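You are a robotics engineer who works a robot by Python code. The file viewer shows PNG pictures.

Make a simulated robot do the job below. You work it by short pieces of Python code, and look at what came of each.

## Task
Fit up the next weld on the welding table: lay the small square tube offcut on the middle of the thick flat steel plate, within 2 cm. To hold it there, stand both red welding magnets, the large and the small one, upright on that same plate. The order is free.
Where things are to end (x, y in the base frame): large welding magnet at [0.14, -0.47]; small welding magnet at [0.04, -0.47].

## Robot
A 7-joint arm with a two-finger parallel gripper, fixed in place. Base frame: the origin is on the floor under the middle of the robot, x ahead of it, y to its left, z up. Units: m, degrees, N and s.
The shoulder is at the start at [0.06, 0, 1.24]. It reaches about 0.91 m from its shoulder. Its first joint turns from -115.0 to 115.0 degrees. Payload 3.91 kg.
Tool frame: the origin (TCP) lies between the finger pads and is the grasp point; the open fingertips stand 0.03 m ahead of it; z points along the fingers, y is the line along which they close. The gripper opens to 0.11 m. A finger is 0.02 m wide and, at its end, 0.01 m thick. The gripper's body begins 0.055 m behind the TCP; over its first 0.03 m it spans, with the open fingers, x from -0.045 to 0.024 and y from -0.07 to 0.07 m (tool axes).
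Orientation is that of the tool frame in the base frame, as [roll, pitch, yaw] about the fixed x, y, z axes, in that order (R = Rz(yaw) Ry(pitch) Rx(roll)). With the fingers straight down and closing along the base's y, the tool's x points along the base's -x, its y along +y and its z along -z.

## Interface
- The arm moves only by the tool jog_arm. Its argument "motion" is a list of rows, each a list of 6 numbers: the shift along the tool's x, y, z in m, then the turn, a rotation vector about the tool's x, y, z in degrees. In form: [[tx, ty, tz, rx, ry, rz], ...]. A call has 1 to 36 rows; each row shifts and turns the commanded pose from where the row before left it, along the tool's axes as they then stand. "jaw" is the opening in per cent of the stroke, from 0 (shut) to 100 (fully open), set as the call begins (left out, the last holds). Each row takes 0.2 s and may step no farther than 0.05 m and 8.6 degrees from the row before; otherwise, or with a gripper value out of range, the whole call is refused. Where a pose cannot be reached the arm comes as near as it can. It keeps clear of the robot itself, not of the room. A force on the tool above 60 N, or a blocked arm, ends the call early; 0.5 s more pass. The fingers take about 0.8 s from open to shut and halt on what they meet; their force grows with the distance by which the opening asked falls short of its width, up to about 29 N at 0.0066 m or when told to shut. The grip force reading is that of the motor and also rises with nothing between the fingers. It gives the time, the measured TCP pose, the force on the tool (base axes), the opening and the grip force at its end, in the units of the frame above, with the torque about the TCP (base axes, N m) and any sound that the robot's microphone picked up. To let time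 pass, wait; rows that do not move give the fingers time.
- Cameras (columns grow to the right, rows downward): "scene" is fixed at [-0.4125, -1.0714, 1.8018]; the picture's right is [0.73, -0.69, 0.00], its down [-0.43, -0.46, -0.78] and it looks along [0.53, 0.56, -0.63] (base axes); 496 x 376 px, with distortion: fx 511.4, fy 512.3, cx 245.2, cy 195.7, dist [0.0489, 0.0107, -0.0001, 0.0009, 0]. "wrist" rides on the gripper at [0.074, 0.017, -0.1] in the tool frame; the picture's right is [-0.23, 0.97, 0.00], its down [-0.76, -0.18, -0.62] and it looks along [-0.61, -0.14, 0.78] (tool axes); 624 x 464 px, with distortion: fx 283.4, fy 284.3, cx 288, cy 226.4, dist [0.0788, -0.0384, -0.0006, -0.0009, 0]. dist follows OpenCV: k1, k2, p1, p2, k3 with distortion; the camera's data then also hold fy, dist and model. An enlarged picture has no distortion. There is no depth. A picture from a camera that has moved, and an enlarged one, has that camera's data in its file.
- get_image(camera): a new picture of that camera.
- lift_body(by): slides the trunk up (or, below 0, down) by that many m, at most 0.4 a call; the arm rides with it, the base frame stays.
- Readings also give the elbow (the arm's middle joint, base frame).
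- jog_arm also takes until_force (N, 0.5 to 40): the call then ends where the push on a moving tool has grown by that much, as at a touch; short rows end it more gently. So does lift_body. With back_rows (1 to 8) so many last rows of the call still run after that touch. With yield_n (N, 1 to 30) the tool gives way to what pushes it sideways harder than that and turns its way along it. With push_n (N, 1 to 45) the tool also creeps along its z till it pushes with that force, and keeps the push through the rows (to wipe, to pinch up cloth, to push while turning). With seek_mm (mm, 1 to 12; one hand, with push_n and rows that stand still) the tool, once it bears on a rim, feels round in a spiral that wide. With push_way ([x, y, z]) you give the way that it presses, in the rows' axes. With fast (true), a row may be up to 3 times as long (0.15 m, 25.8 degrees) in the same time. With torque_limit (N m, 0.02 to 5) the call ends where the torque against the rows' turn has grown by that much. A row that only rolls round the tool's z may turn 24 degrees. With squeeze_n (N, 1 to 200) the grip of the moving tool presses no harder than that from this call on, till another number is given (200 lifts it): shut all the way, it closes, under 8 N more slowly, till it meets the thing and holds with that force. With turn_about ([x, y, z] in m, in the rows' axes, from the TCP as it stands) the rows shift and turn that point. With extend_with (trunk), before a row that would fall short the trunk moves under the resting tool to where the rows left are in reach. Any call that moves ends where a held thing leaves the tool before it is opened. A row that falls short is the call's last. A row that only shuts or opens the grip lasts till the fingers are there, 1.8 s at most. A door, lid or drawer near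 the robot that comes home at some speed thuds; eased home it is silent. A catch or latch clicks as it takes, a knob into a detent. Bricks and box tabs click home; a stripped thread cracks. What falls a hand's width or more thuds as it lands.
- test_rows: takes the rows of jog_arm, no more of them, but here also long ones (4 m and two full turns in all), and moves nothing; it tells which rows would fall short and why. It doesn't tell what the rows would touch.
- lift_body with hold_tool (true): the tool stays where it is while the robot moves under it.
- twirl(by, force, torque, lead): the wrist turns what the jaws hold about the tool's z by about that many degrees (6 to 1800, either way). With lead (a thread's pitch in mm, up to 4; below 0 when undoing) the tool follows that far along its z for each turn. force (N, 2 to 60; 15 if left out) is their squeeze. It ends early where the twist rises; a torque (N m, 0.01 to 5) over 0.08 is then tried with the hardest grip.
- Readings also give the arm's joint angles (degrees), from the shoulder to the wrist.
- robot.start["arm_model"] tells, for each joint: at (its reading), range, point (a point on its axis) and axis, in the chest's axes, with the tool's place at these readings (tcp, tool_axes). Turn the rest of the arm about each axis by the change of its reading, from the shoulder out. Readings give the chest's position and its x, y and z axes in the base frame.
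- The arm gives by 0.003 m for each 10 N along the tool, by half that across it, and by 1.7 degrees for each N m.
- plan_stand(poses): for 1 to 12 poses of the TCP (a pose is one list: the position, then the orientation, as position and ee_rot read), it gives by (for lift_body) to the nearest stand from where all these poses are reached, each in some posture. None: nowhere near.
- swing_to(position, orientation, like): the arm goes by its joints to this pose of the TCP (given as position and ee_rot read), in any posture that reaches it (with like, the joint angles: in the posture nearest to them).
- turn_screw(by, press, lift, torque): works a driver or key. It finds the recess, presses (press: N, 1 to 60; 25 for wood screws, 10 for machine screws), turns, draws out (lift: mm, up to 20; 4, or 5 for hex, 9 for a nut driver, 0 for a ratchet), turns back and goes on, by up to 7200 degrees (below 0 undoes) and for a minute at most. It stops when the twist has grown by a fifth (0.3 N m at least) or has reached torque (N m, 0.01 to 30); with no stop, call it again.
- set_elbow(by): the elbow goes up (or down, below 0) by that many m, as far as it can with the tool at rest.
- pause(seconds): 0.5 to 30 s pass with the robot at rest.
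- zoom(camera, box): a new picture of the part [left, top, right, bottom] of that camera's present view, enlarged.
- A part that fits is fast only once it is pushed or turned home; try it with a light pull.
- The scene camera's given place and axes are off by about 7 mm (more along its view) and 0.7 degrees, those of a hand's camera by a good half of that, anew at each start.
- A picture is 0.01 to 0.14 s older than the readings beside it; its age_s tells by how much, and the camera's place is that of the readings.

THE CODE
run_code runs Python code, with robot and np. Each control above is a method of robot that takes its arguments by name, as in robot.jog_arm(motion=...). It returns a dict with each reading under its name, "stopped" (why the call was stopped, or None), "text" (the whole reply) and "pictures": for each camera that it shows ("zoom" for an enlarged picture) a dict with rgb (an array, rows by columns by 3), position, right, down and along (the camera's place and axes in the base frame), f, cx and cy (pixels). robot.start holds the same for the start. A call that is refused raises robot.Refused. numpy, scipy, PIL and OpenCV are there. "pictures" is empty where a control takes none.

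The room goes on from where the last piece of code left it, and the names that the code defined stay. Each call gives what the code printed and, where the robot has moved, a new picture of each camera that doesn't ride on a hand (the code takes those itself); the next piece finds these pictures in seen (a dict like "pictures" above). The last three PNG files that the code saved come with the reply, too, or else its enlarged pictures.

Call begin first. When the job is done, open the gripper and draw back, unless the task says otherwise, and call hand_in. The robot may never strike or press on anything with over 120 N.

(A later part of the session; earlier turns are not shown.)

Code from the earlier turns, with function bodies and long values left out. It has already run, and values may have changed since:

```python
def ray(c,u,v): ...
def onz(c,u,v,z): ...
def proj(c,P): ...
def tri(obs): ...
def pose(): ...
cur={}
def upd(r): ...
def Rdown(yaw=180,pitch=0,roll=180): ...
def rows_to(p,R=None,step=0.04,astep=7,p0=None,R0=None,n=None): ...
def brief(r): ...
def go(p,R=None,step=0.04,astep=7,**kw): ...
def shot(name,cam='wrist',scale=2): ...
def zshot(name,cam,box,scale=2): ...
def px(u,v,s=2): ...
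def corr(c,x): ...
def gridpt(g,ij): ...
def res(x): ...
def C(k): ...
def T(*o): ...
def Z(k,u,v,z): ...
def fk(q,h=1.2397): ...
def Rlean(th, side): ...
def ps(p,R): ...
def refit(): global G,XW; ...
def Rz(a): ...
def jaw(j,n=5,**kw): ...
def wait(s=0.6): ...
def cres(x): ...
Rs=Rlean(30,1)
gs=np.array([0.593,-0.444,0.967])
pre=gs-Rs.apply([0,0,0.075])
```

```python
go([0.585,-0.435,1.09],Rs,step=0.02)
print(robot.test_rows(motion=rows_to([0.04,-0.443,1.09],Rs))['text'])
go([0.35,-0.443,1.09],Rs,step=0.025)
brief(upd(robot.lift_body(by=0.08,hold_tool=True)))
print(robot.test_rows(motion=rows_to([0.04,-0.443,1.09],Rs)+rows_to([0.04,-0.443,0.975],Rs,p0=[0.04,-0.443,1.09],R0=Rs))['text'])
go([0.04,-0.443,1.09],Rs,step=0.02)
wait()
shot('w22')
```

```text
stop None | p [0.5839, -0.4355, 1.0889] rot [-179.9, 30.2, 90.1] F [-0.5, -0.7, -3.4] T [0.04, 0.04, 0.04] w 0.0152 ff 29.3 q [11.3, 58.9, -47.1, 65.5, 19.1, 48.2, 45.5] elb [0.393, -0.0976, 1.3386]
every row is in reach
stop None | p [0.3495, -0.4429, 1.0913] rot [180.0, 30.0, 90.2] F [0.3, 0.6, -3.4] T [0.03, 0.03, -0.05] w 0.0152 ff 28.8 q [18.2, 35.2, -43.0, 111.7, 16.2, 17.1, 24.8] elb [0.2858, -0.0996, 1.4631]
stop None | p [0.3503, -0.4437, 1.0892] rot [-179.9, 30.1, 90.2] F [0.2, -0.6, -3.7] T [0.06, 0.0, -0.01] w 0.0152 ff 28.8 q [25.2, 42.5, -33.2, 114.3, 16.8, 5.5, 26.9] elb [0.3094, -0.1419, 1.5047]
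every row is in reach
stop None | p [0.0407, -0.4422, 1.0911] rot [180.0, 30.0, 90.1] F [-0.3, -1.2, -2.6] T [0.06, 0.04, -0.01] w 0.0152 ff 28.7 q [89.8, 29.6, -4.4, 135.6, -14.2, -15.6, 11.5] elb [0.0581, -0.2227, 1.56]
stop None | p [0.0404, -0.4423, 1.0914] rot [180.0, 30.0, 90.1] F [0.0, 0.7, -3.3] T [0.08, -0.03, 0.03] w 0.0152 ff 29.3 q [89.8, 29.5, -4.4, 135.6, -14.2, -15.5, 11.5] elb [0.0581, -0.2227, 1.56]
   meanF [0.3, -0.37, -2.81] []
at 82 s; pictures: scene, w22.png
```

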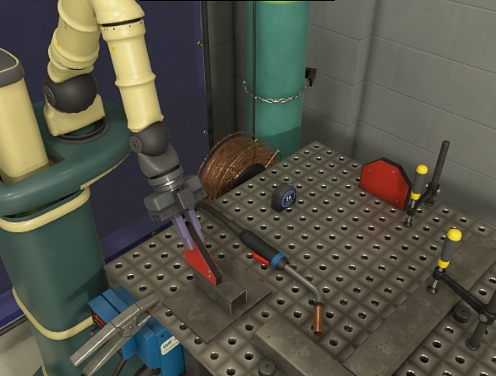

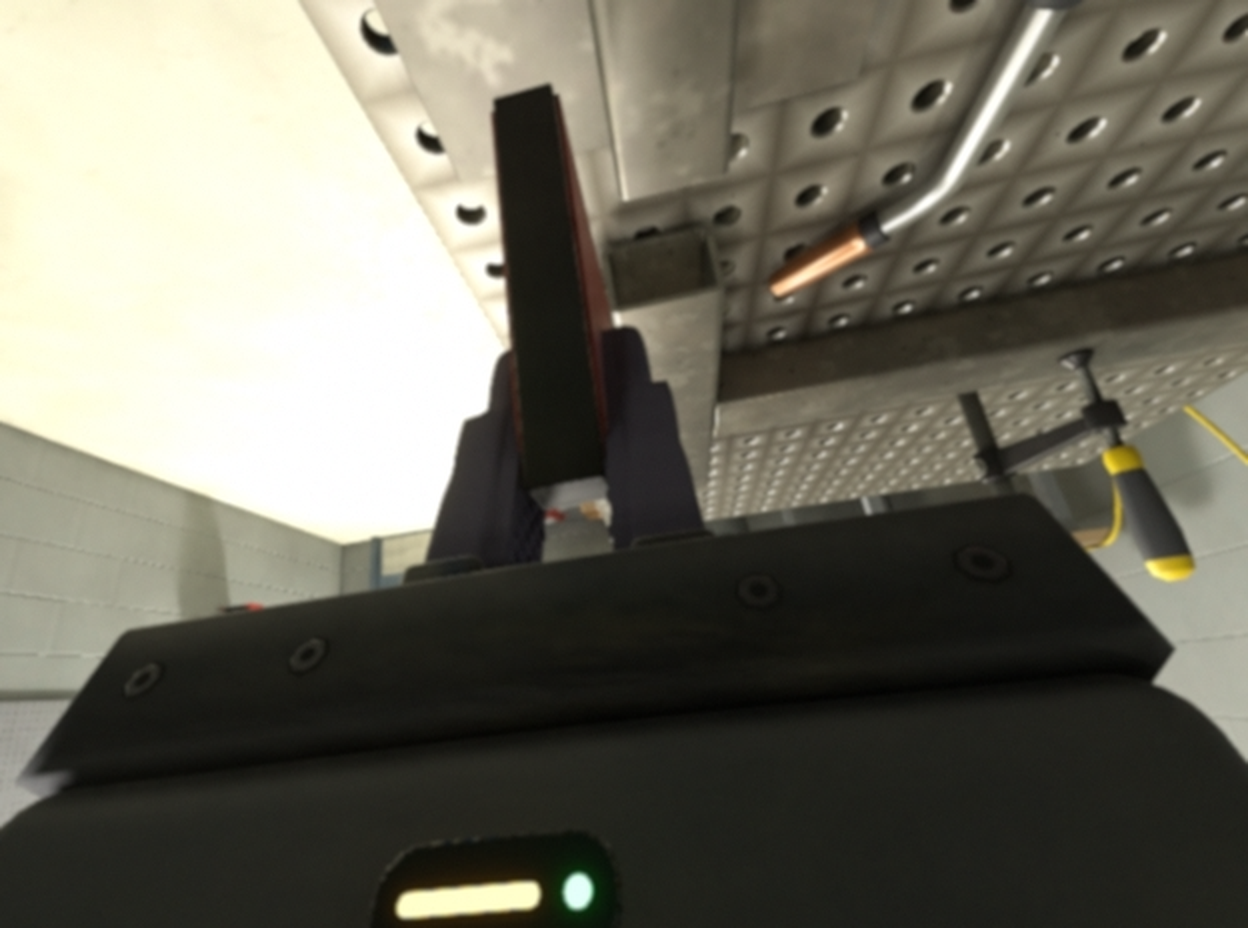

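```python
print(Z('w22',624,201,.943),Z('w22',724,176,.943),Z('w22',861,74,.893))
go([0.04,-0.443,1.04],Rs,step=0.012)
go([0.04,-0.443,0.988],Rs,step=0.006,until_force=5)
wait()
shot('w23')
zshot('s_4','scene',[140,220,290,345])
```

```text
[ 0.0634 -0.5313  0.943 ] [ 0.1085 -0.5311  0.943 ] [ 0.1819 -0.5417  0.893 ]
stop None | p [0.0399, -0.4438, 1.04] rot [-179.9, 30.0, 90.1] F [-0.2, -0.8, -2.6] T [-0.01, 0.0, 0.05] w 0.0152 ff 29.3 q [88.2, 38.4, -6.4, 135.5, -12.4, -24.3, 10.4] elb [0.0622, -0.2695, 1.521]
stop None | p [0.0384, -0.443, 0.9855] rot [180.0, 30.0, 90.1] F [-0.4, 0.5, -3.0] T [0.08, 0.02, -0.02] w 0.0152 ff 28.5 q [87.6, 47.7, -7.2, 134.0, -11.1, -32.2, 9.8] elb [0.0666, -0.3103, 1.4729]
stop None | p [0.0385, -0.4428, 0.9856] rot [180.0, 30.0, 90.1] F [-0.8, 0.3, -2.8] T [0.06, 0.01, 0.01] w 0.0152 ff 28.9 q [87.6, 47.6, -7.2, 134.1, -11.1, -32.2, 9.8] elb [0.0666, -0.3103, 1.4729]
   meanF [0.22, 0.12, -3.05] []
at 87 s; pictures: scene, w23.png, s_4.png
```

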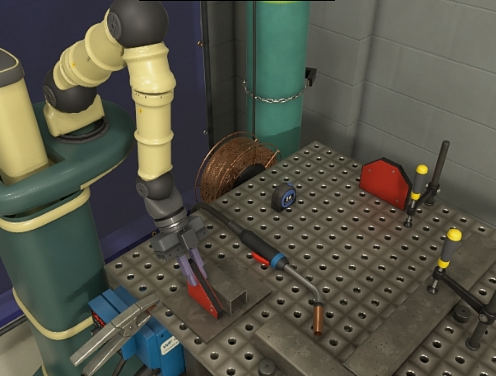

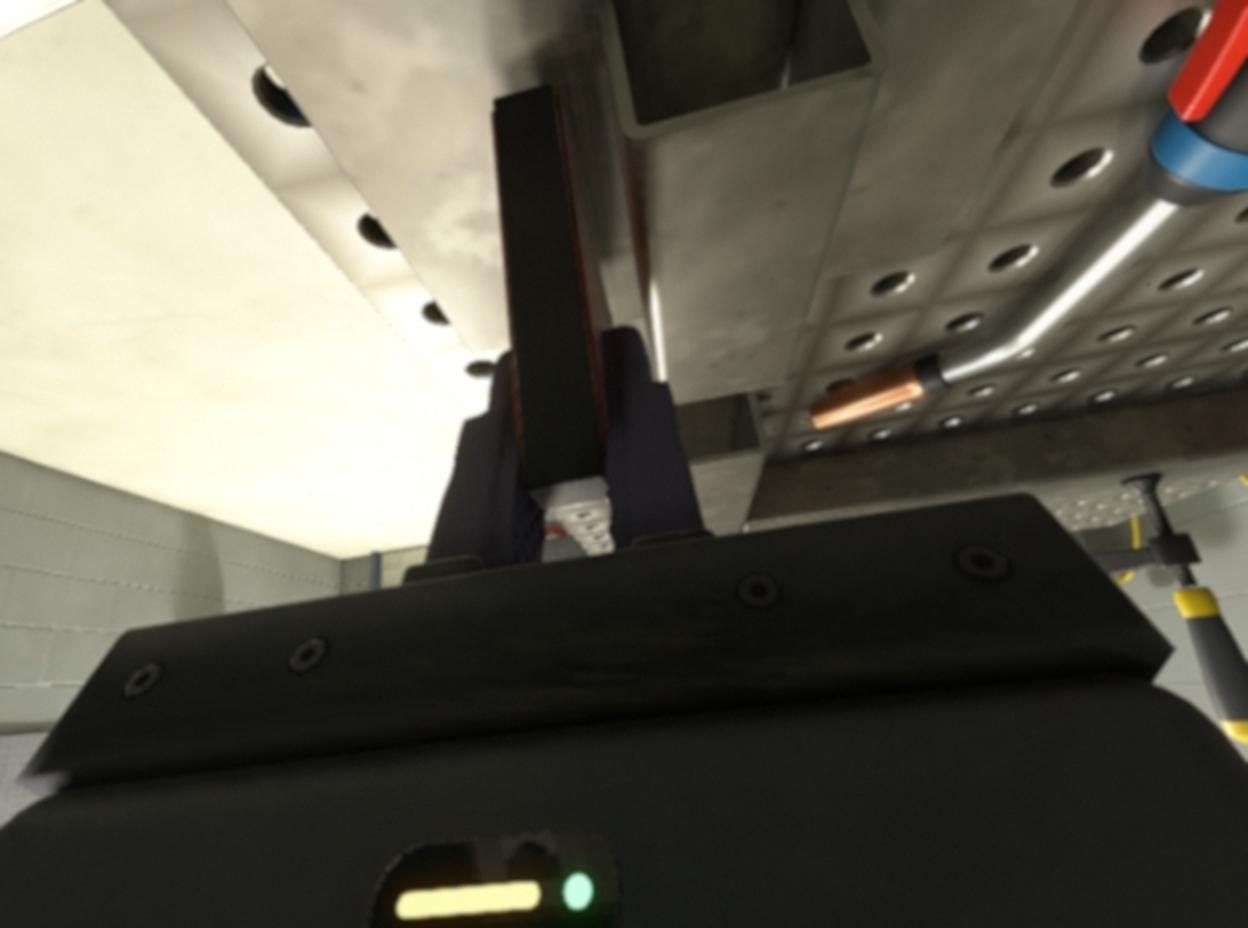

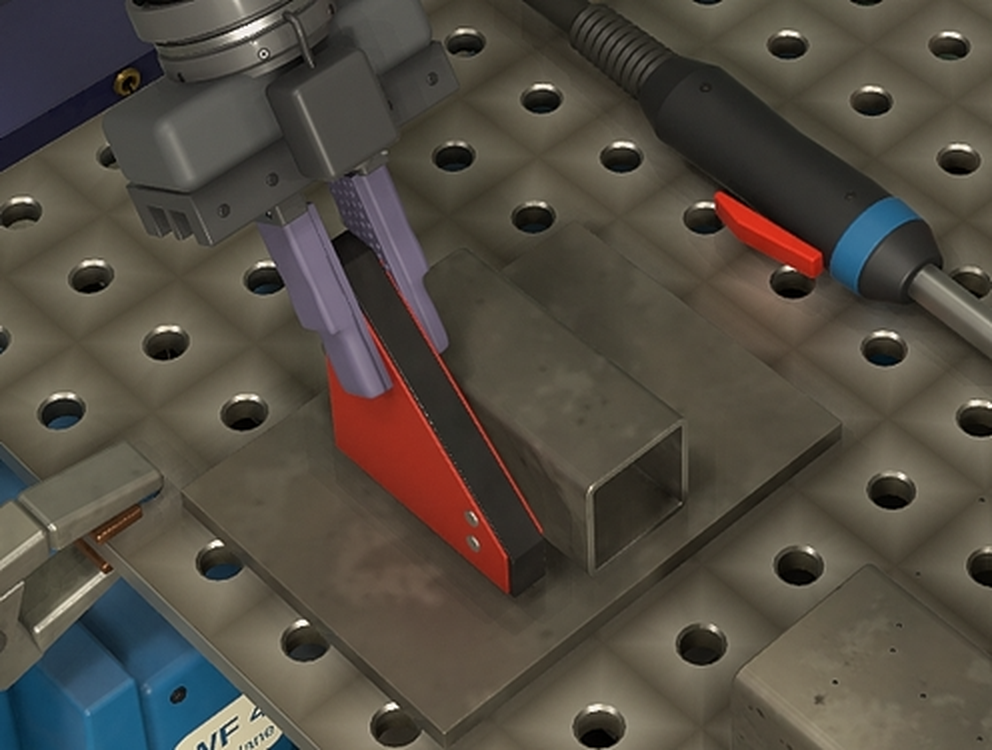

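```python
go([0.040,-0.443,0.984],Rs,step=0.002)
wait()
go(cur['p']+[0,0,-0.011],step=0.001,until_force=4)
wait()
shot('w24')
```

```text
stop None | p [0.0402, -0.4414, 0.9848] rot [179.6, 29.6, 89.5] F [0.6, 0.0, -3.3] T [0.06, 0.0, -0.03] w 0.0152 ff 29.4 q [87.6, 47.7, -6.9, 133.9, -10.8, -31.5, 10.2] elb [0.0702, -0.3114, 1.474]
stop None | p [0.0403, -0.4417, 0.9846] rot [179.6, 29.6, 89.5] F [-0.1, -1.5, -2.9] T [0.02, -0.01, 0.0] w 0.0152 ff 29.4 q [87.6, 47.7, -6.9, 133.9, -10.8, -31.5, 10.2] elb [0.0702, -0.3114, 1.474]
   meanF [-0.17, 0.15, -2.87] []
stop stopped in row 8: the force on the tool changed by as much as was asked; the commanded pose now lies on the row's line, as far along as the tool got | p [0.0395, -0.444, 0.9782] rot [179.7, 29.6, 89.6] F [-0.2, 0.4, -3.5] T [0.06, 0.0, 0.0] w 0.0152 ff 28.3 q [87.4, 48.8, -6.9, 133.5, -10.5, -32.3, 10.2] elb [0.071, -0.3181, 1.4655]
stop None | p [0.0395, -0.4439, 0.9782] rot [179.5, 29.6, 89.6] F [-0.2, 0.0, -3.4] T [0.04, -0.01, -0.04] w 0.0152 ff 29.4 q [87.4, 48.8, -6.9, 133.5, -10.5, -32.3, 10.2] elb [0.071, -0.3181, 1.4655]
   meanF [-0.25, -0.02, -2.72] []
at 91 s; pictures: scene, w24.png
```

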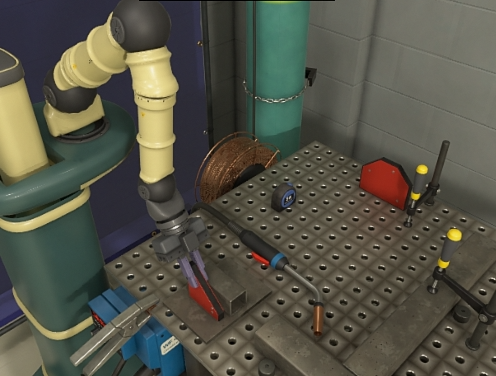

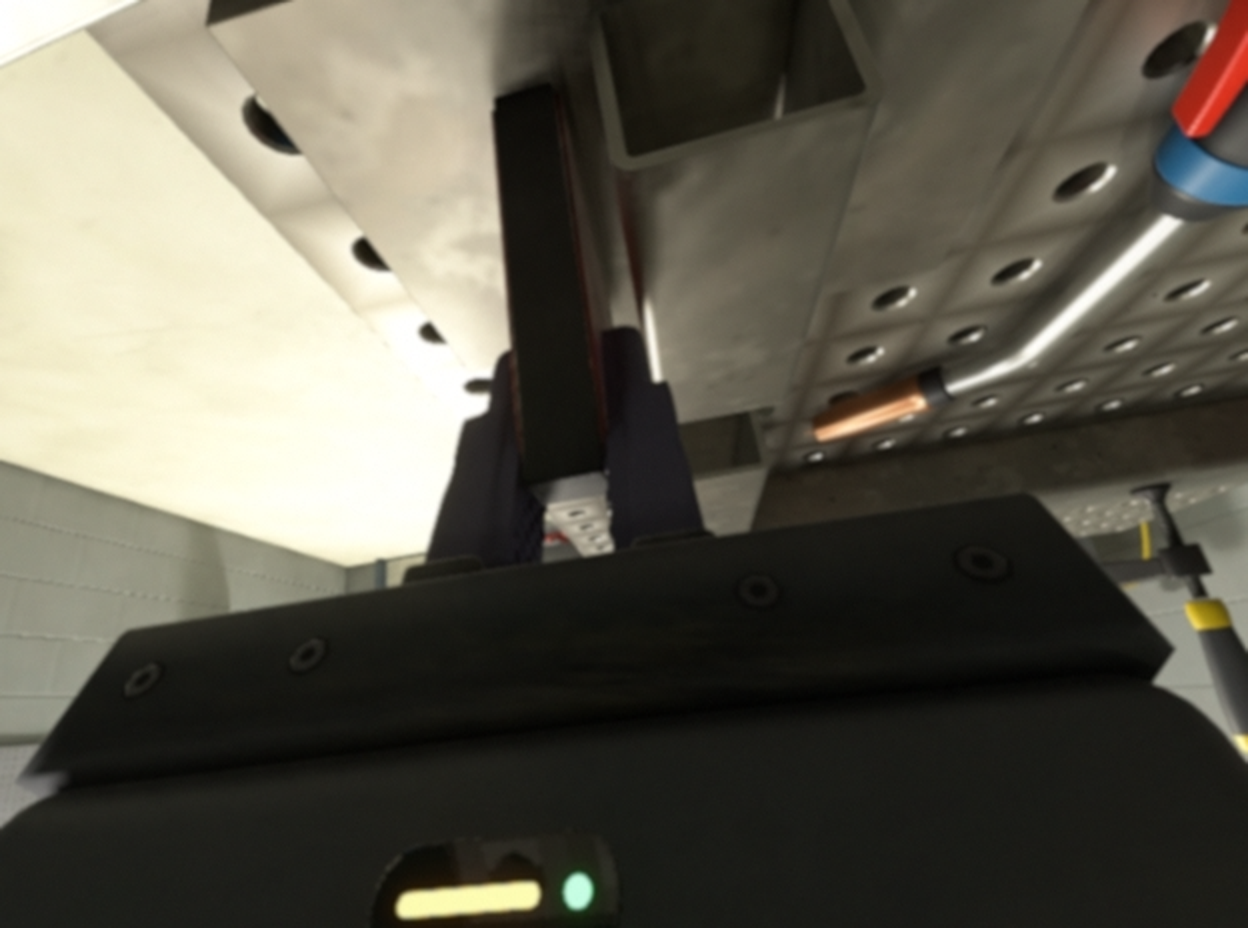

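```python
for i in range(3):
    upd(robot.jog_arm(motion=rows_to(cur['p']+[0,0,-0.0007])+[[0]*6]*2))
    r=wait(0.5)
    if r['mean force'][2]>-1.0: break
jaw(24,n=6)
wait()
shot('w25')
```

```text
stop None | p [0.0395, -0.4439, 0.9782] rot [179.5, 29.6, 89.6] F [-0.4, -0.1, -3.4] T [0.04, 0.0, -0.02] w 0.0152 ff 29.0 q [87.4, 48.8, -6.9, 133.5, -10.5, -32.3, 10.2] elb [0.071, -0.3181, 1.4655]
   meanF [0.38, 0.18, -3.21] []
stop None | p [0.0413, -0.4424, 0.9772] rot [179.4, 29.8, 89.5] F [0.1, -1.3, 1.9] T [0.02, -0.04, 0.0] w 0.0152 ff 28.7 q [87.7, 48.9, -6.9, 133.7, -10.8, -33.0, 10.2] elb [0.0672, -0.3168, 1.4688]
   meanF [0.86, -0.51, 0.9] []
stop None | p [0.0415, -0.4425, 0.977] rot [179.5, 29.7, 89.6] F [-0.4, -0.4, 0.1] T [0.01, 0.04, 0.02] w 0.0263 ff 0.2 q [87.6, 49.0, -6.9, 133.7, -10.7, -32.9, 10.1] elb [0.0675, -0.3166, 1.4651]
stop None | p [0.0415, -0.4425, 0.977] rot [179.5, 29.7, 89.6] F [0.1, -0.1, 0.0] T [0.02, -0.03, -0.04] w 0.0263 ff 0.1 q [87.6, 49.0, -6.9, 133.7, -10.7, -32.9, 10.1] elb [0.0675, -0.3166, 1.4651]
   meanF [-0.12, -0.01, -0.28] []
at 96 s; pictures: scene, w25.png
```

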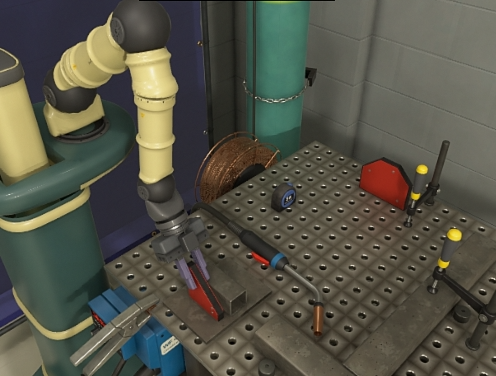

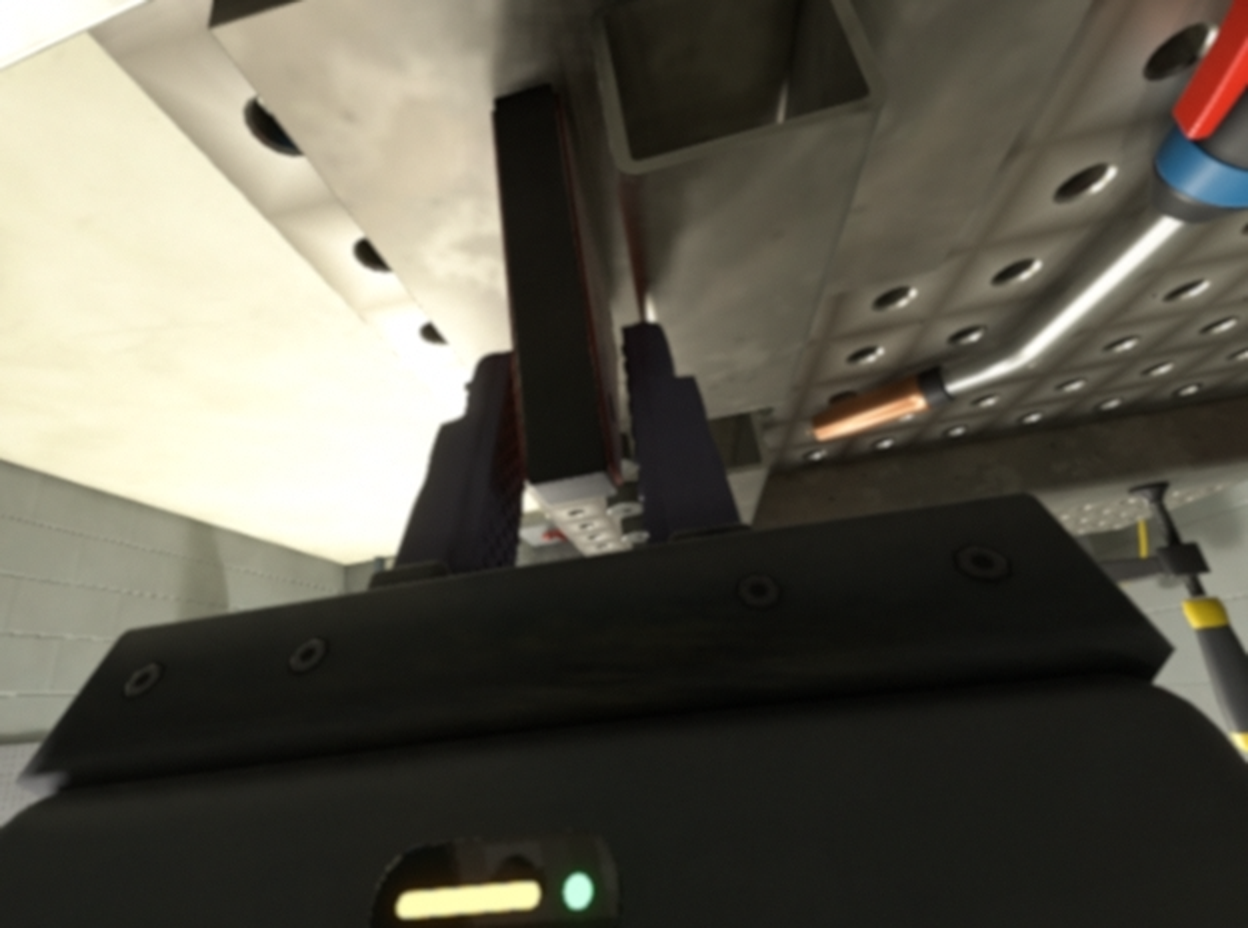

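```python
brief(upd(robot.jog_arm(motion=[[0,0,-0.002,0,0,0]]*5)))
jaw(42,n=3)
brief(upd(robot.jog_arm(motion=[[0,0,-0.008,0,0,0]]*9)))
go([0.06,-0.40,1.10],Rlean(15,1),step=0.02,astep=4)
wait()
shot('w26')
```

```text
stop None | p [0.0401, -0.4374, 0.9861] rot [179.5, 29.8, 89.6] F [0.2, 0.0, 0.6] T [0.0, -0.02, 0.01] w 0.0263 ff 0.0 q [87.5, 47.6, -7.0, 135.0, -10.8, -32.8, 10.1] elb [0.0689, -0.3099, 1.4736]
stop None | p [0.0402, -0.4375, 0.9858] rot [179.5, 29.8, 89.6] F [0.1, 0.5, 0.0] T [-0.02, -0.01, 0.0] w 0.0466 ff 0.0 q [87.5, 47.6, -7.1, 135.0, -10.8, -32.8, 10.1] elb [0.0689, -0.3099, 1.4736]
stop None | p [0.0411, -0.4015, 1.0475] rot [179.5, 29.8, 89.6] F [0.6, 0.9, -0.6] T [0.02, -0.03, -0.02] w 0.0466 ff 0.0 q [87.4, 35.6, -7.7, 143.3, -12.1, -29.2, 10.1] elb [0.0659, -0.2566, 1.5353]
stop None | p [0.0591, -0.4003, 1.0992] rot [-179.6, 14.9, 90.1] F [-0.1, -0.6, 0.5] T [-0.01, -0.01, 0.02] w 0.0466 ff 0.1 q [92.2, 25.4, 2.7, 133.8, -14.4, 6.1, 14.0] elb [0.052, -0.2008, 1.575]
stop None | p [0.0592, -0.4001, 1.0991] rot [-179.6, 15.0, 90.1] F [0.4, -0.1, 0.1] T [-0.01, 0.01, 0.0] w 0.0466 ff 0.1 q [92.2, 25.4, 2.7, 133.8, -14.3, 6.0, 14.0] elb [0.052, -0.2008, 1.575]
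   meanF [-0.35, 0.02, 0.03] []
at 102 s; pictures: scene, w26.png
```

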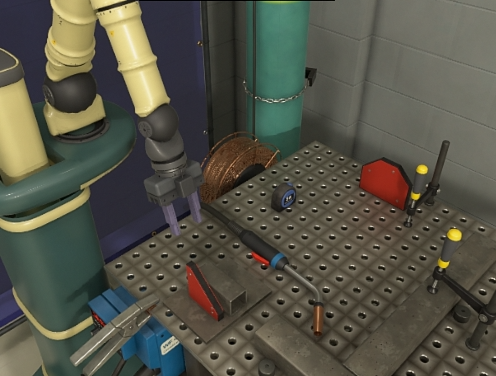

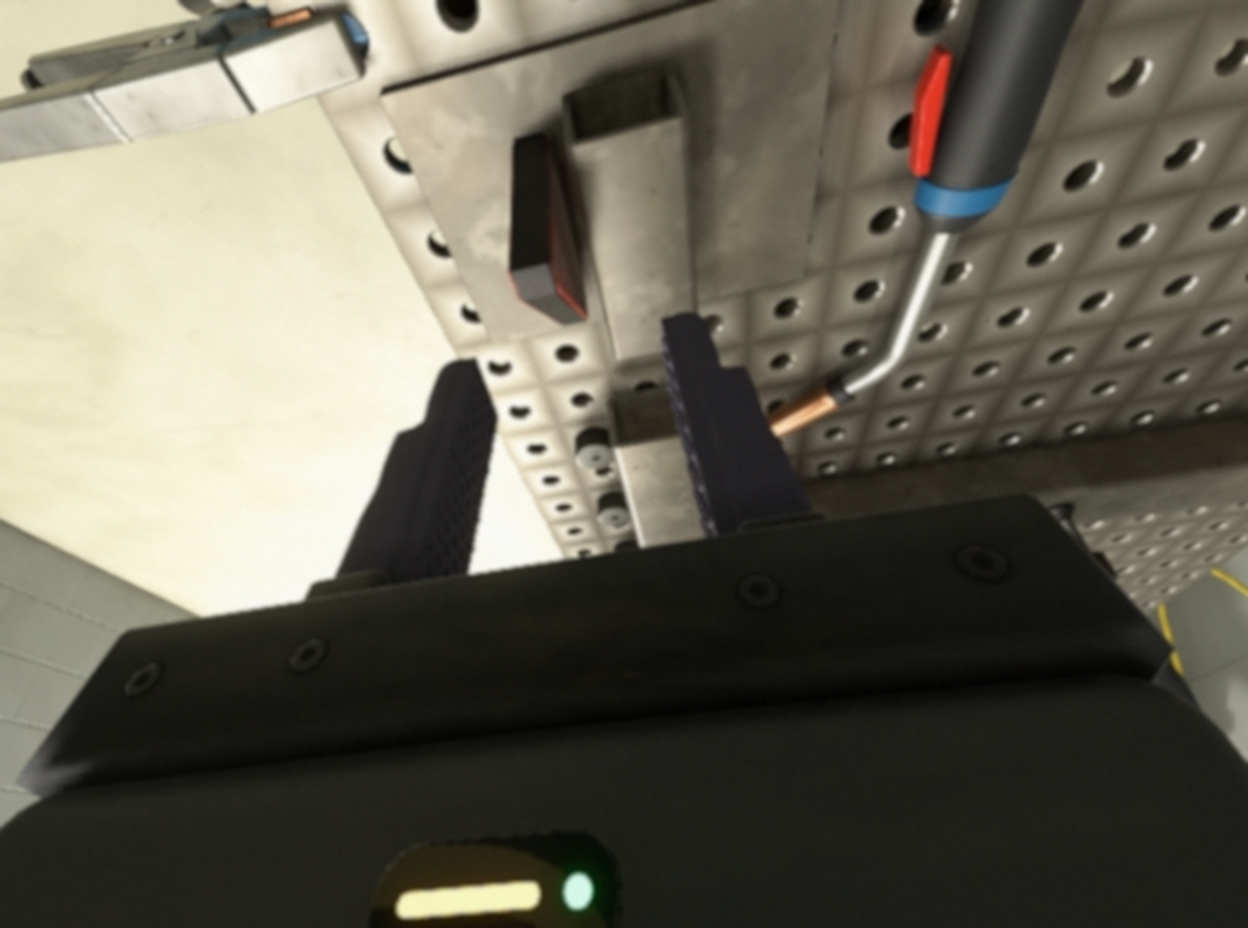

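```python
print(Z('w26',514,139,.893),Z('w26',545,133,.893),Z('w26',562,324,.915),Z('w26',587,320,.915))
go([0.15,-0.40,1.14],Rlean(15,1),step=0.03)
go([0.42,-0.42,1.14],Rlean(25,1),step=0.035)
brief(upd(robot.lift_body(by=-0.10,hold_tool=True)))
RL=Rlean(50,1)
gl=np.array([0.654,-0.503,0.961])
pre=gl-RL.apply([0,0,0.095])
mid=np.array([0.60,-0.42,1.08])
print(pre,robot.test_rows(motion=rows_to(mid,RL)+rows_to(pre,RL,p0=mid,R0=RL)+rows_to(gl,RL,p0=pre,R0=RL))['text'])
go(mid,RL,step=0.03,astep=5)
go(pre,RL,step=0.02,jaw=45)
wait()
shot('w27')
```

```text
[ 0.0332 -0.4267  0.893 ] [ 0.0485 -0.4276  0.893 ] [ 0.0328 -0.5232  0.915 ] [ 0.048 -0.524  0.915]
stop None | p [0.1494, -0.3988, 1.1405] rot [179.7, 15.1, 89.9] F [-0.9, 0.7, 0.1] T [0.02, -0.02, -0.01] w 0.0466 ff 0.0 q [74.1, 20.4, -1.8, 130.0, -10.8, 15.3, 24.4] elb [0.1047, -0.1641, 1.5922]
stop None | p [0.4232, -0.4197, 1.1404] rot [-179.7, 24.9, 90.1] F [0.6, -0.4, 0.4] T [0.02, 0.0, 0.06] w 0.0466 ff 0.0 q [29.1, 37.1, -19.1, 102.6, -15.8, 25.6, 60.3] elb [0.2838, -0.1382, 1.5291]
stop None | p [0.4222, -0.4197, 1.1411] rot [-179.8, 24.9, 90.2] F [0.1, 0.2, 0.0] T [0.02, 0.03, -0.01] w 0.0466 ff 0.1 q [29.9, 28.4, -17.9, 96.4, -14.4, 39.5, 55.1] elb [0.2419, -0.1182, 1.4638]
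[ 0.654  -0.4302  1.0221] every row is in reach
stop None | p [0.6004, -0.4176, 1.0816] rot [179.7, 50.2, 89.5] F [0.2, 0.1, -0.3] T [-0.01, 0.0, 0.04] w 0.0466 ff 0.1 q [6.8, 55.3, -36.3, 74.7, -27.6, 36.1, 86.8] elb [0.3928, -0.0657, 1.3393]
stop None | p [0.6529, -0.4318, 1.0202] rot [-179.7, 50.0, 90.3] F [-0.5, -0.6, 0.0] T [0.01, -0.03, 0.01] w 0.0496 ff 0.0 q [11.8, 67.6, -32.6, 56.2, -24.2, 42.5, 85.3] elb [0.4228, -0.0945, 1.2612]
stop None | p [0.6528, -0.4321, 1.02] rot [-179.7, 49.9, 90.4] F [1.0, -0.1, 0.4] T [0.04, -0.01, 0.01] w 0.0496 ff 0.1 q [11.8, 67.5, -32.6, 56.3, -24.3, 42.4, 85.3] elb [0.4228, -0.0945, 1.2612]
   meanF [0.4, -0.22, 0.0] []
at 111 s; pictures: scene, w27.png
```

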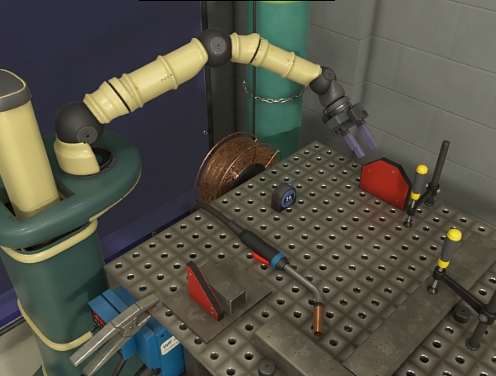

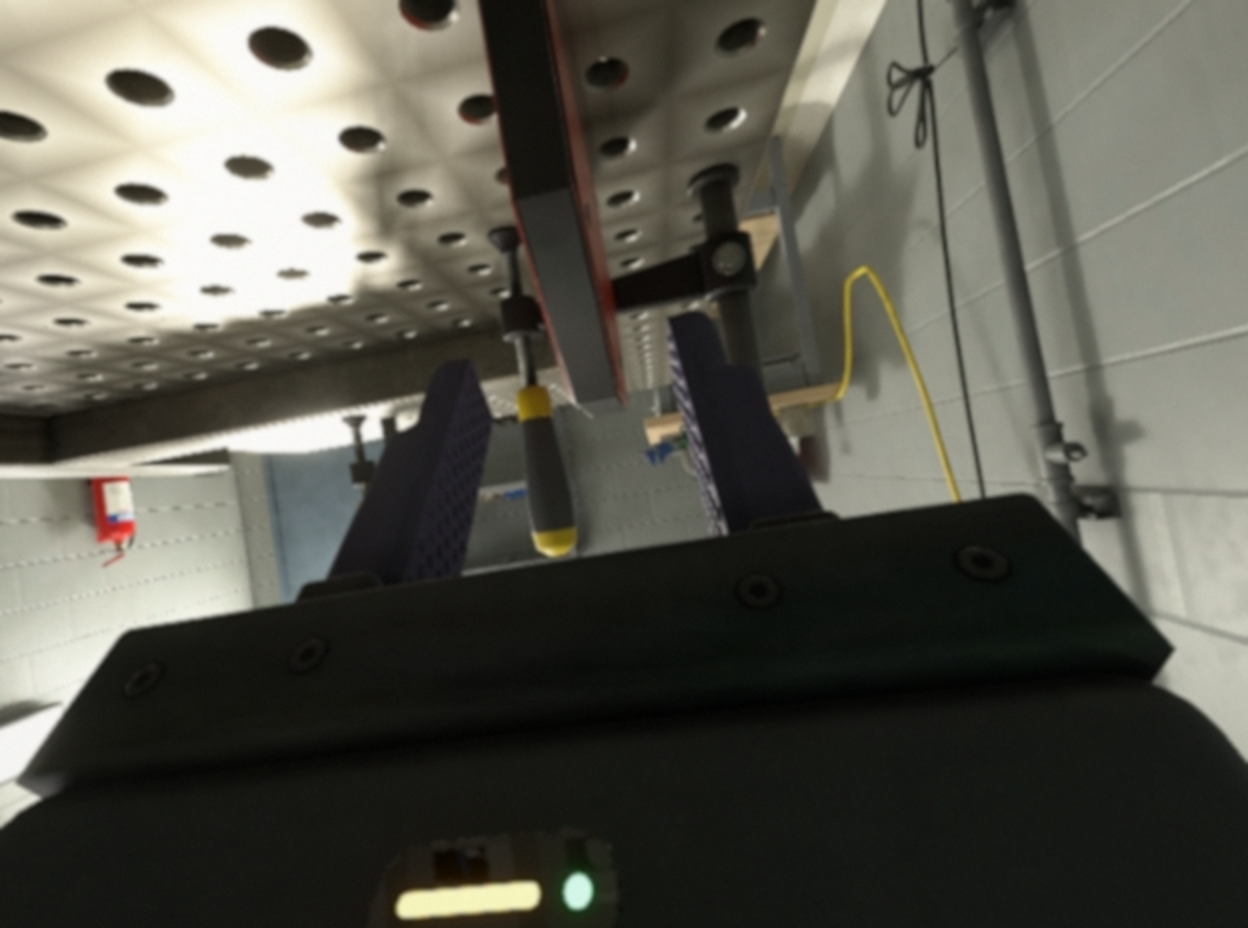

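```python
print(T(('w27',518,200),('wz1',702,320)),T(('w27',571,188),('wz1',781,303)),T(('w27',577,403),('wz1',765,692)))
go(gl,RL,step=0.01,until_force=4)
wait()
shot('w28')
zshot('s_5','scene',[310,120,430,215])
```

```text
(array([ 0.6468, -0.45  ,  0.9575]), [0.0001, 0.0001]) (array([ 0.6611, -0.4499,  0.9577]), [0.0002, 0.0002]) (array([ 0.6473, -0.5004,  1.0059]), [0.0002, 0.0002])
stop None | p [0.6533, -0.5032, 0.9615] rot [179.8, 50.3, 89.9] F [-0.1, 0.4, 0.0] T [0.02, -0.02, 0.0] w 0.0496 ff 0.1 q [21.9, 79.9, -30.4, 36.6, -22.3, 45.3, 81.3] elb [0.4123, -0.1649, 1.177]
stop None | p [0.6535, -0.5031, 0.9612] rot [179.8, 50.3, 89.9] F [0.7, 0.9, -0.6] T [-0.01, 0.02, -0.02] w 0.0496 ff 0.0 q [22.0, 80.0, -30.4, 36.5, -22.3, 45.3, 81.2] elb [0.4123, -0.1649, 1.177]
   meanF [-0.16, 0.17, 0.06] []
at 116 s; pictures: scene, w28.png, s_5.png
```

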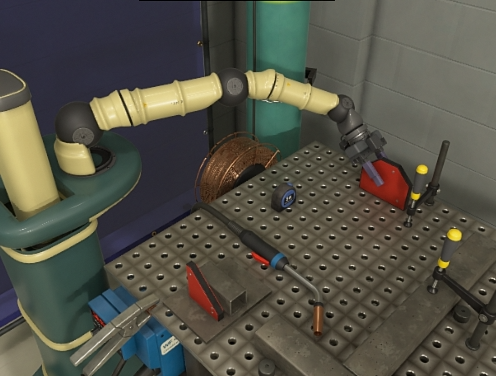

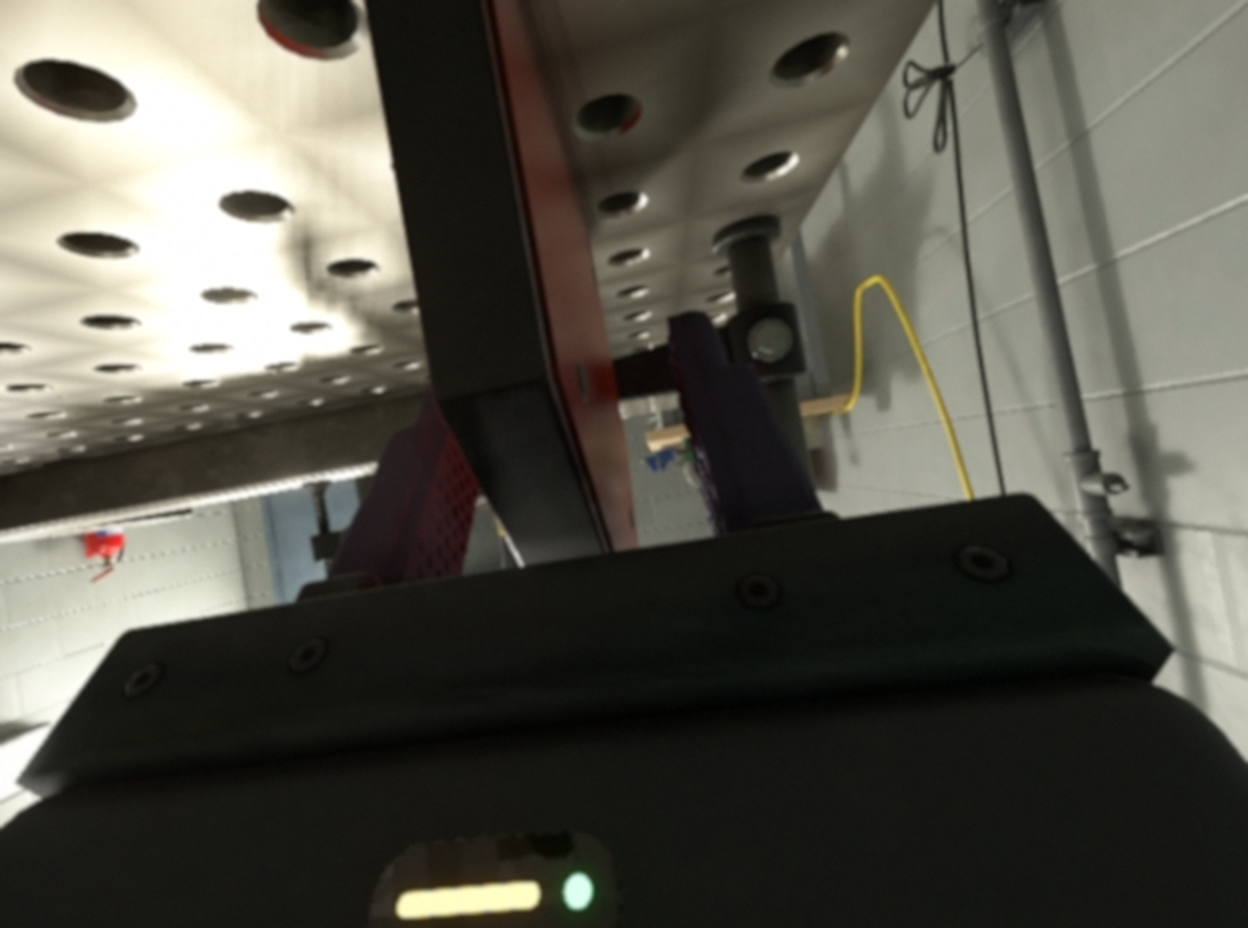

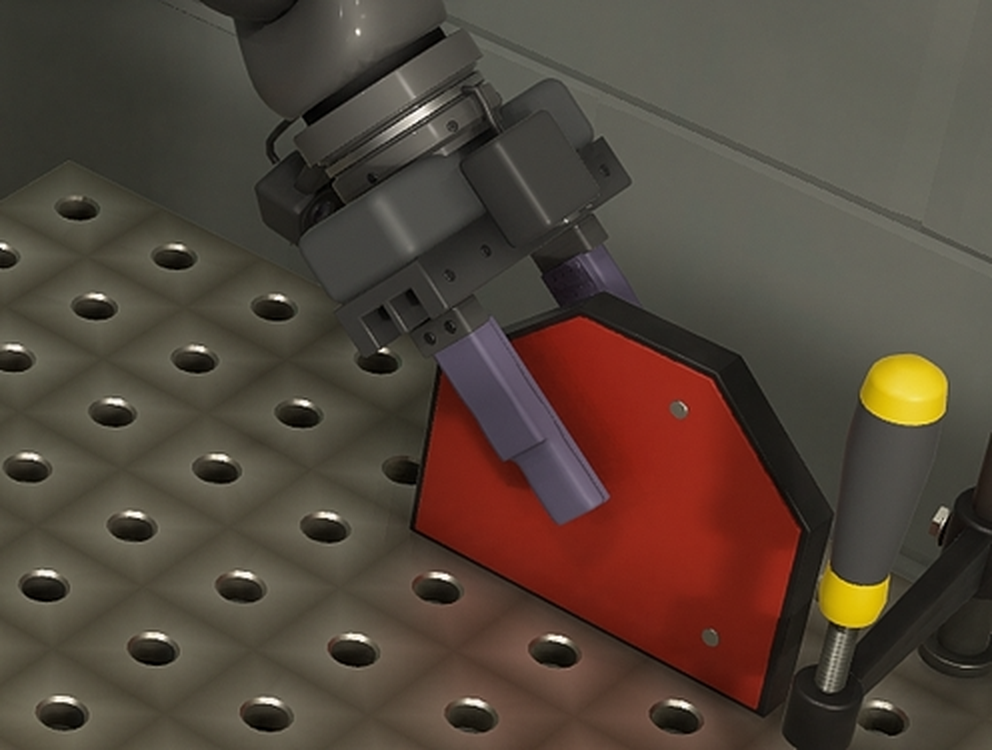

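```python
jaw(0)
wait()
g_large=(cur['p'].copy(),cur['R'])
shot('w29')
for i in range(3):
    r=upd(robot.jog_arm(motion=rows_to(cur['p']+[0,0.0005,0.005],step=0.0026)+[[0]*6]*2));brief(r)
wait()
shot('w30')
zshot('s_6','scene',[310,120,430,215])
```

```text
stop None | p [0.6535, -0.5027, 0.9602] rot [179.9, 50.2, 90.0] F [-5.6, 1.3, -0.4] T [-0.73, -0.14, -0.1] w 0.0155 ff 29.1 q [21.9, 79.8, -30.4, 37.0, -22.3, 45.1, 81.3] elb [0.4125, -0.164, 1.1787]
stop None | p [0.6535, -0.5027, 0.9602] rot [179.9, 50.2, 90.0] F [-4.7, 1.0, 0.1] T [-0.68, -0.11, -0.11] w 0.0155 ff 29.2 q [21.9, 79.8, -30.4, 37.0, -22.3, 45.1, 81.3] elb [0.4125, -0.164, 1.1787]
   meanF [-4.64, 0.23, 0.19] []
stop None | p [0.6535, -0.5027, 0.9602] rot [-180.0, 50.0, 90.0] F [-4.1, 0.0, -6.0] T [0.61, 0.05, 0.2] w 0.0155 ff 28.5 q [21.8, 79.6, -30.5, 37.4, -22.3, 44.9, 81.3] elb [0.412, -0.1635, 1.1754]
stop None | p [0.6552, -0.5022, 0.9711] rot [179.9, 50.0, 90.0] F [-0.4, -0.3, -5.5] T [0.13, 0.0, 0.0] w 0.0155 ff 29.4 q [21.9, 78.6, -30.1, 37.4, -22.1, 45.5, 80.4] elb [0.412, -0.1649, 1.1849]
stop None | p [0.6557, -0.5014, 0.976] rot [179.9, 50.0, 90.0] F [0.5, -0.2, -6.0] T [0.11, -0.01, 0.01] w 0.0155 ff 28.7 q [21.8, 78.1, -30.1, 37.6, -22.1, 45.7, 80.2] elb [0.4149, -0.1618, 1.1897]
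stop None | p [0.6558, -0.5014, 0.9759] rot [179.9, 50.0, 90.0] F [-0.9, 0.5, -6.3] T [0.13, -0.02, 0.03] w 0.0155 ff 28.8 q [21.7, 78.1, -30.1, 37.6, -22.1, 45.7, 80.2] elb [0.4149, -0.1618, 1.1897]
   meanF [-0.05, -0.03, -6.36] []
at 122 s; pictures: scene, w29.png, w30.png, s_6.png
```

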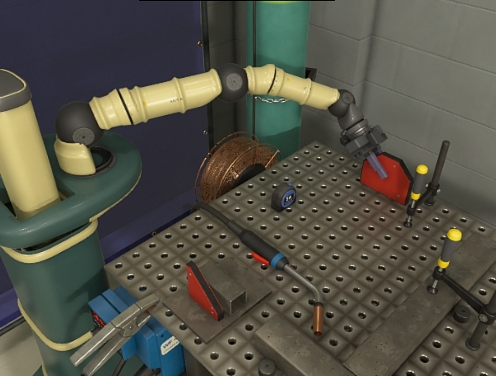

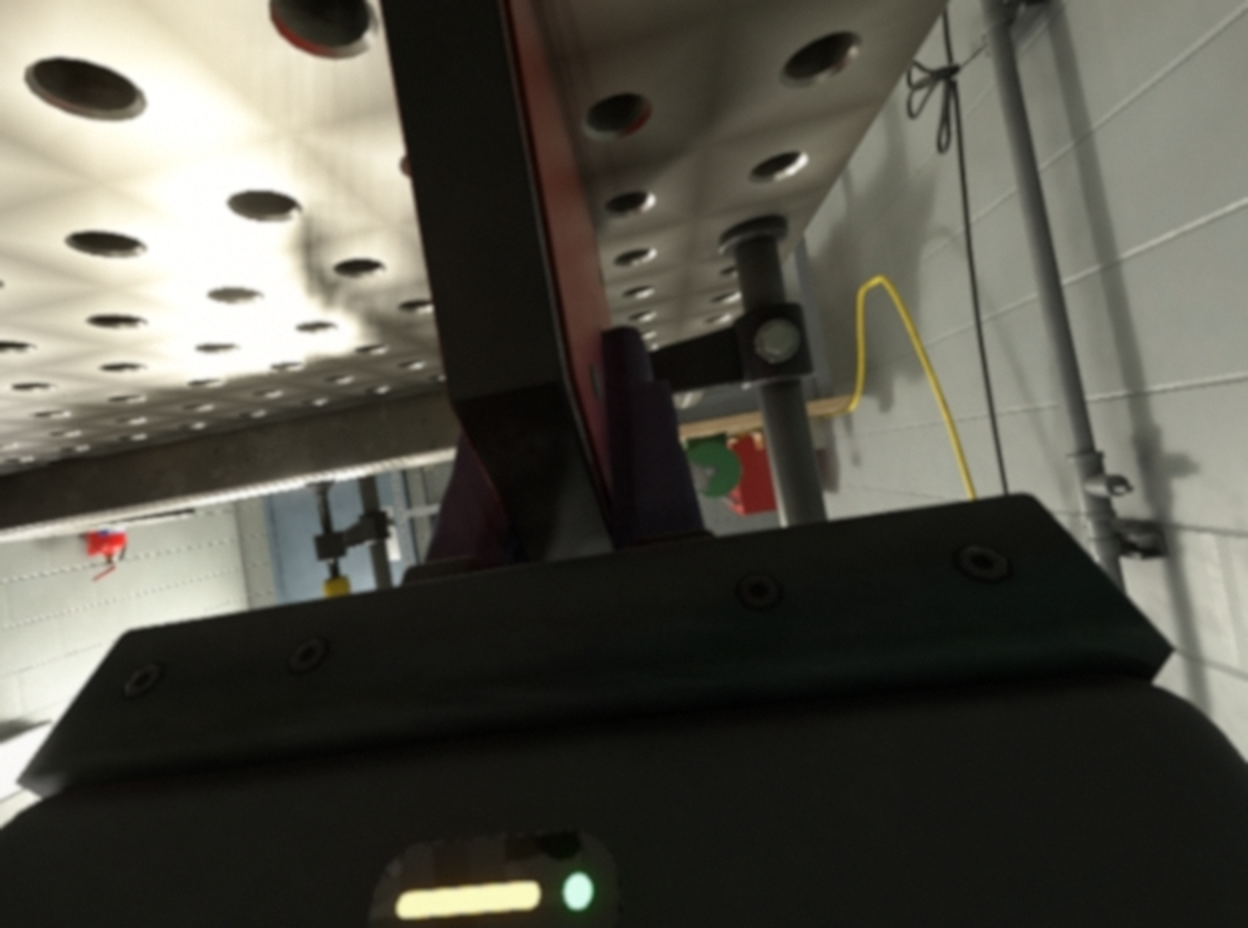

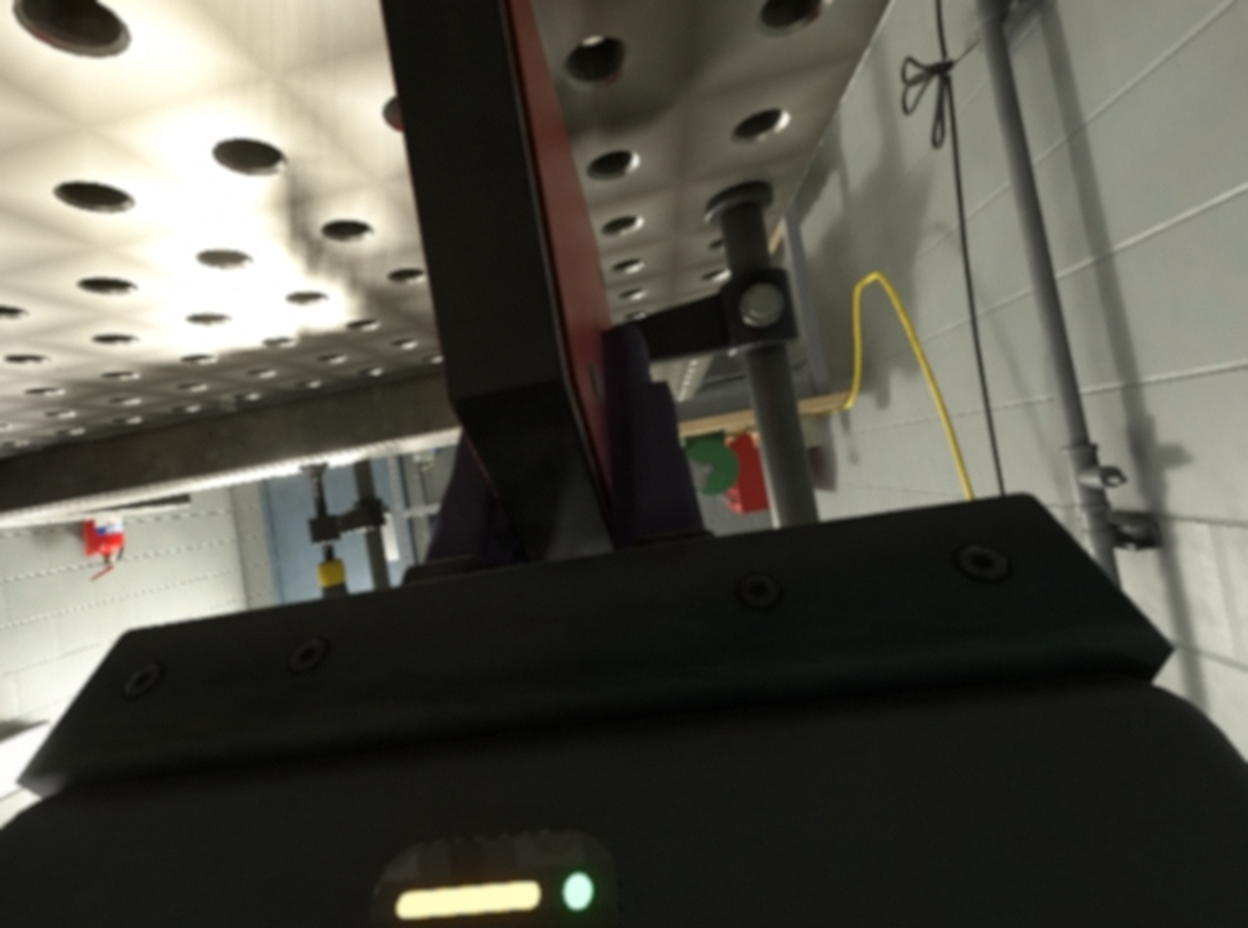

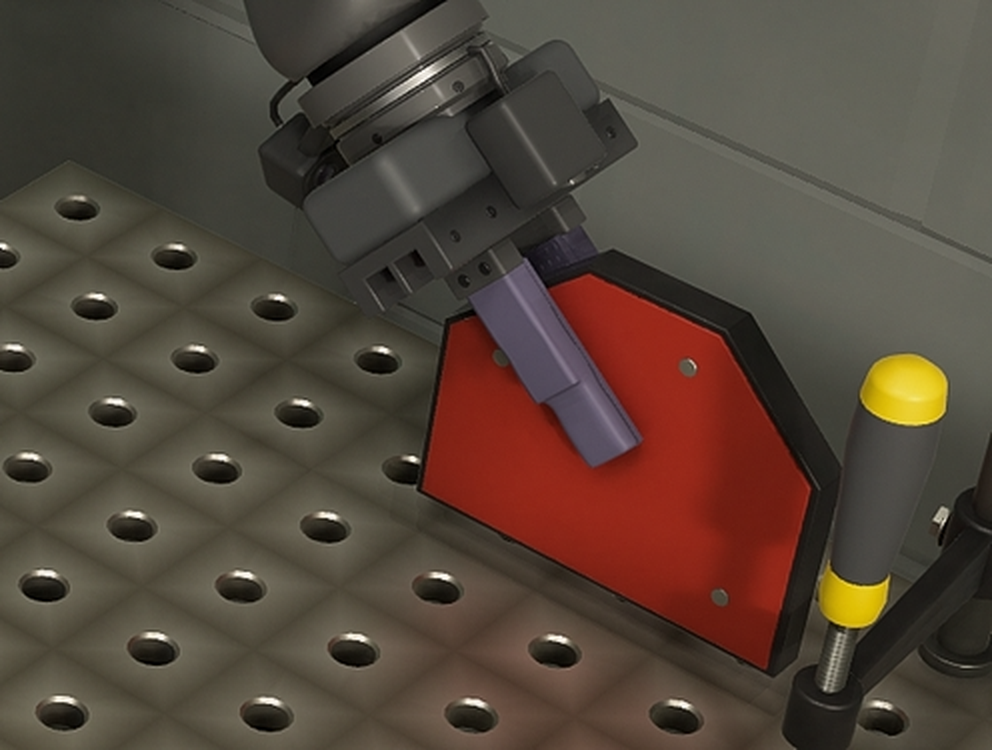

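```python
RL2=Rlean(50.15,1)
go([0.65,-0.45,1.04],RL2,step=0.012)
go([0.60,-0.45,1.09],RL2,step=0.015)
go([0.44,-0.45,1.09],RL2,step=0.02)
brief(upd(robot.lift_body(by=0.22,hold_tool=True)))
a=[0.14,-0.4515,1.08]
print(robot.test_rows(motion=rows_to(a,RL2)+rows_to([0.14,-0.4515,0.966],RL2,p0=a,R0=RL2)+[[0,0,-0.1,0,0,0]])['text'])
wait()
shot('w31')
```

```text
stop None | p [0.6493, -0.4512, 1.0411] rot [180.0, 50.0, 90.0] F [0.7, -0.1, -6.2] T [0.11, 0.01, 0.01] w 0.0155 ff 29.6 q [13.8, 66.5, -32.6, 54.3, -23.0, 43.2, 82.0] elb [0.4139, -0.1048, 1.2665]
stop None | p [0.6, -0.4486, 1.088] rot [179.8, 50.2, 89.7] F [0.0, -0.1, -6.6] T [0.12, 0.02, -0.04] w 0.0155 ff 28.8 q [11.7, 55.7, -33.4, 70.0, -28.4, 37.5, 83.8] elb [0.3883, -0.086, 1.3328]
stop None | p [0.4419, -0.4509, 1.0916] rot [179.8, 50.2, 89.7] F [-0.6, 0.5, -6.7] T [0.13, 0.03, -0.01] w 0.0155 ff 28.7 q [3.5, 45.3, -50.6, 105.7, -35.3, 11.2, 89.3] elb [0.3502, -0.045, 1.3975]
stop None | p [0.4414, -0.4512, 1.0917] rot [179.8, 50.2, 89.7] F [0.5, 0.4, -5.6] T [0.1, -0.01, 0.0] w 0.0155 ff 29.6 q [1.9, 78.5, -53.2, 103.1, -20.0, -7.6, 99.8] elb [0.4452, -0.0404, 1.414]
every row is in reach
stop None | p [0.4396, -0.4496, 1.0921] rot [179.8, 50.3, 89.7] F [0.3, 0.5, -6.6] T [0.13, 0.0, 0.01] w 0.0155 ff 29.0 q [1.9, 78.5, -53.2, 103.1, -20.0, -7.6, 99.8] elb [0.4452, -0.0424, 1.415]
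   meanF [-0.02, 0.0, -6.02] []
at 133 s; pictures: scene, w31.png
```

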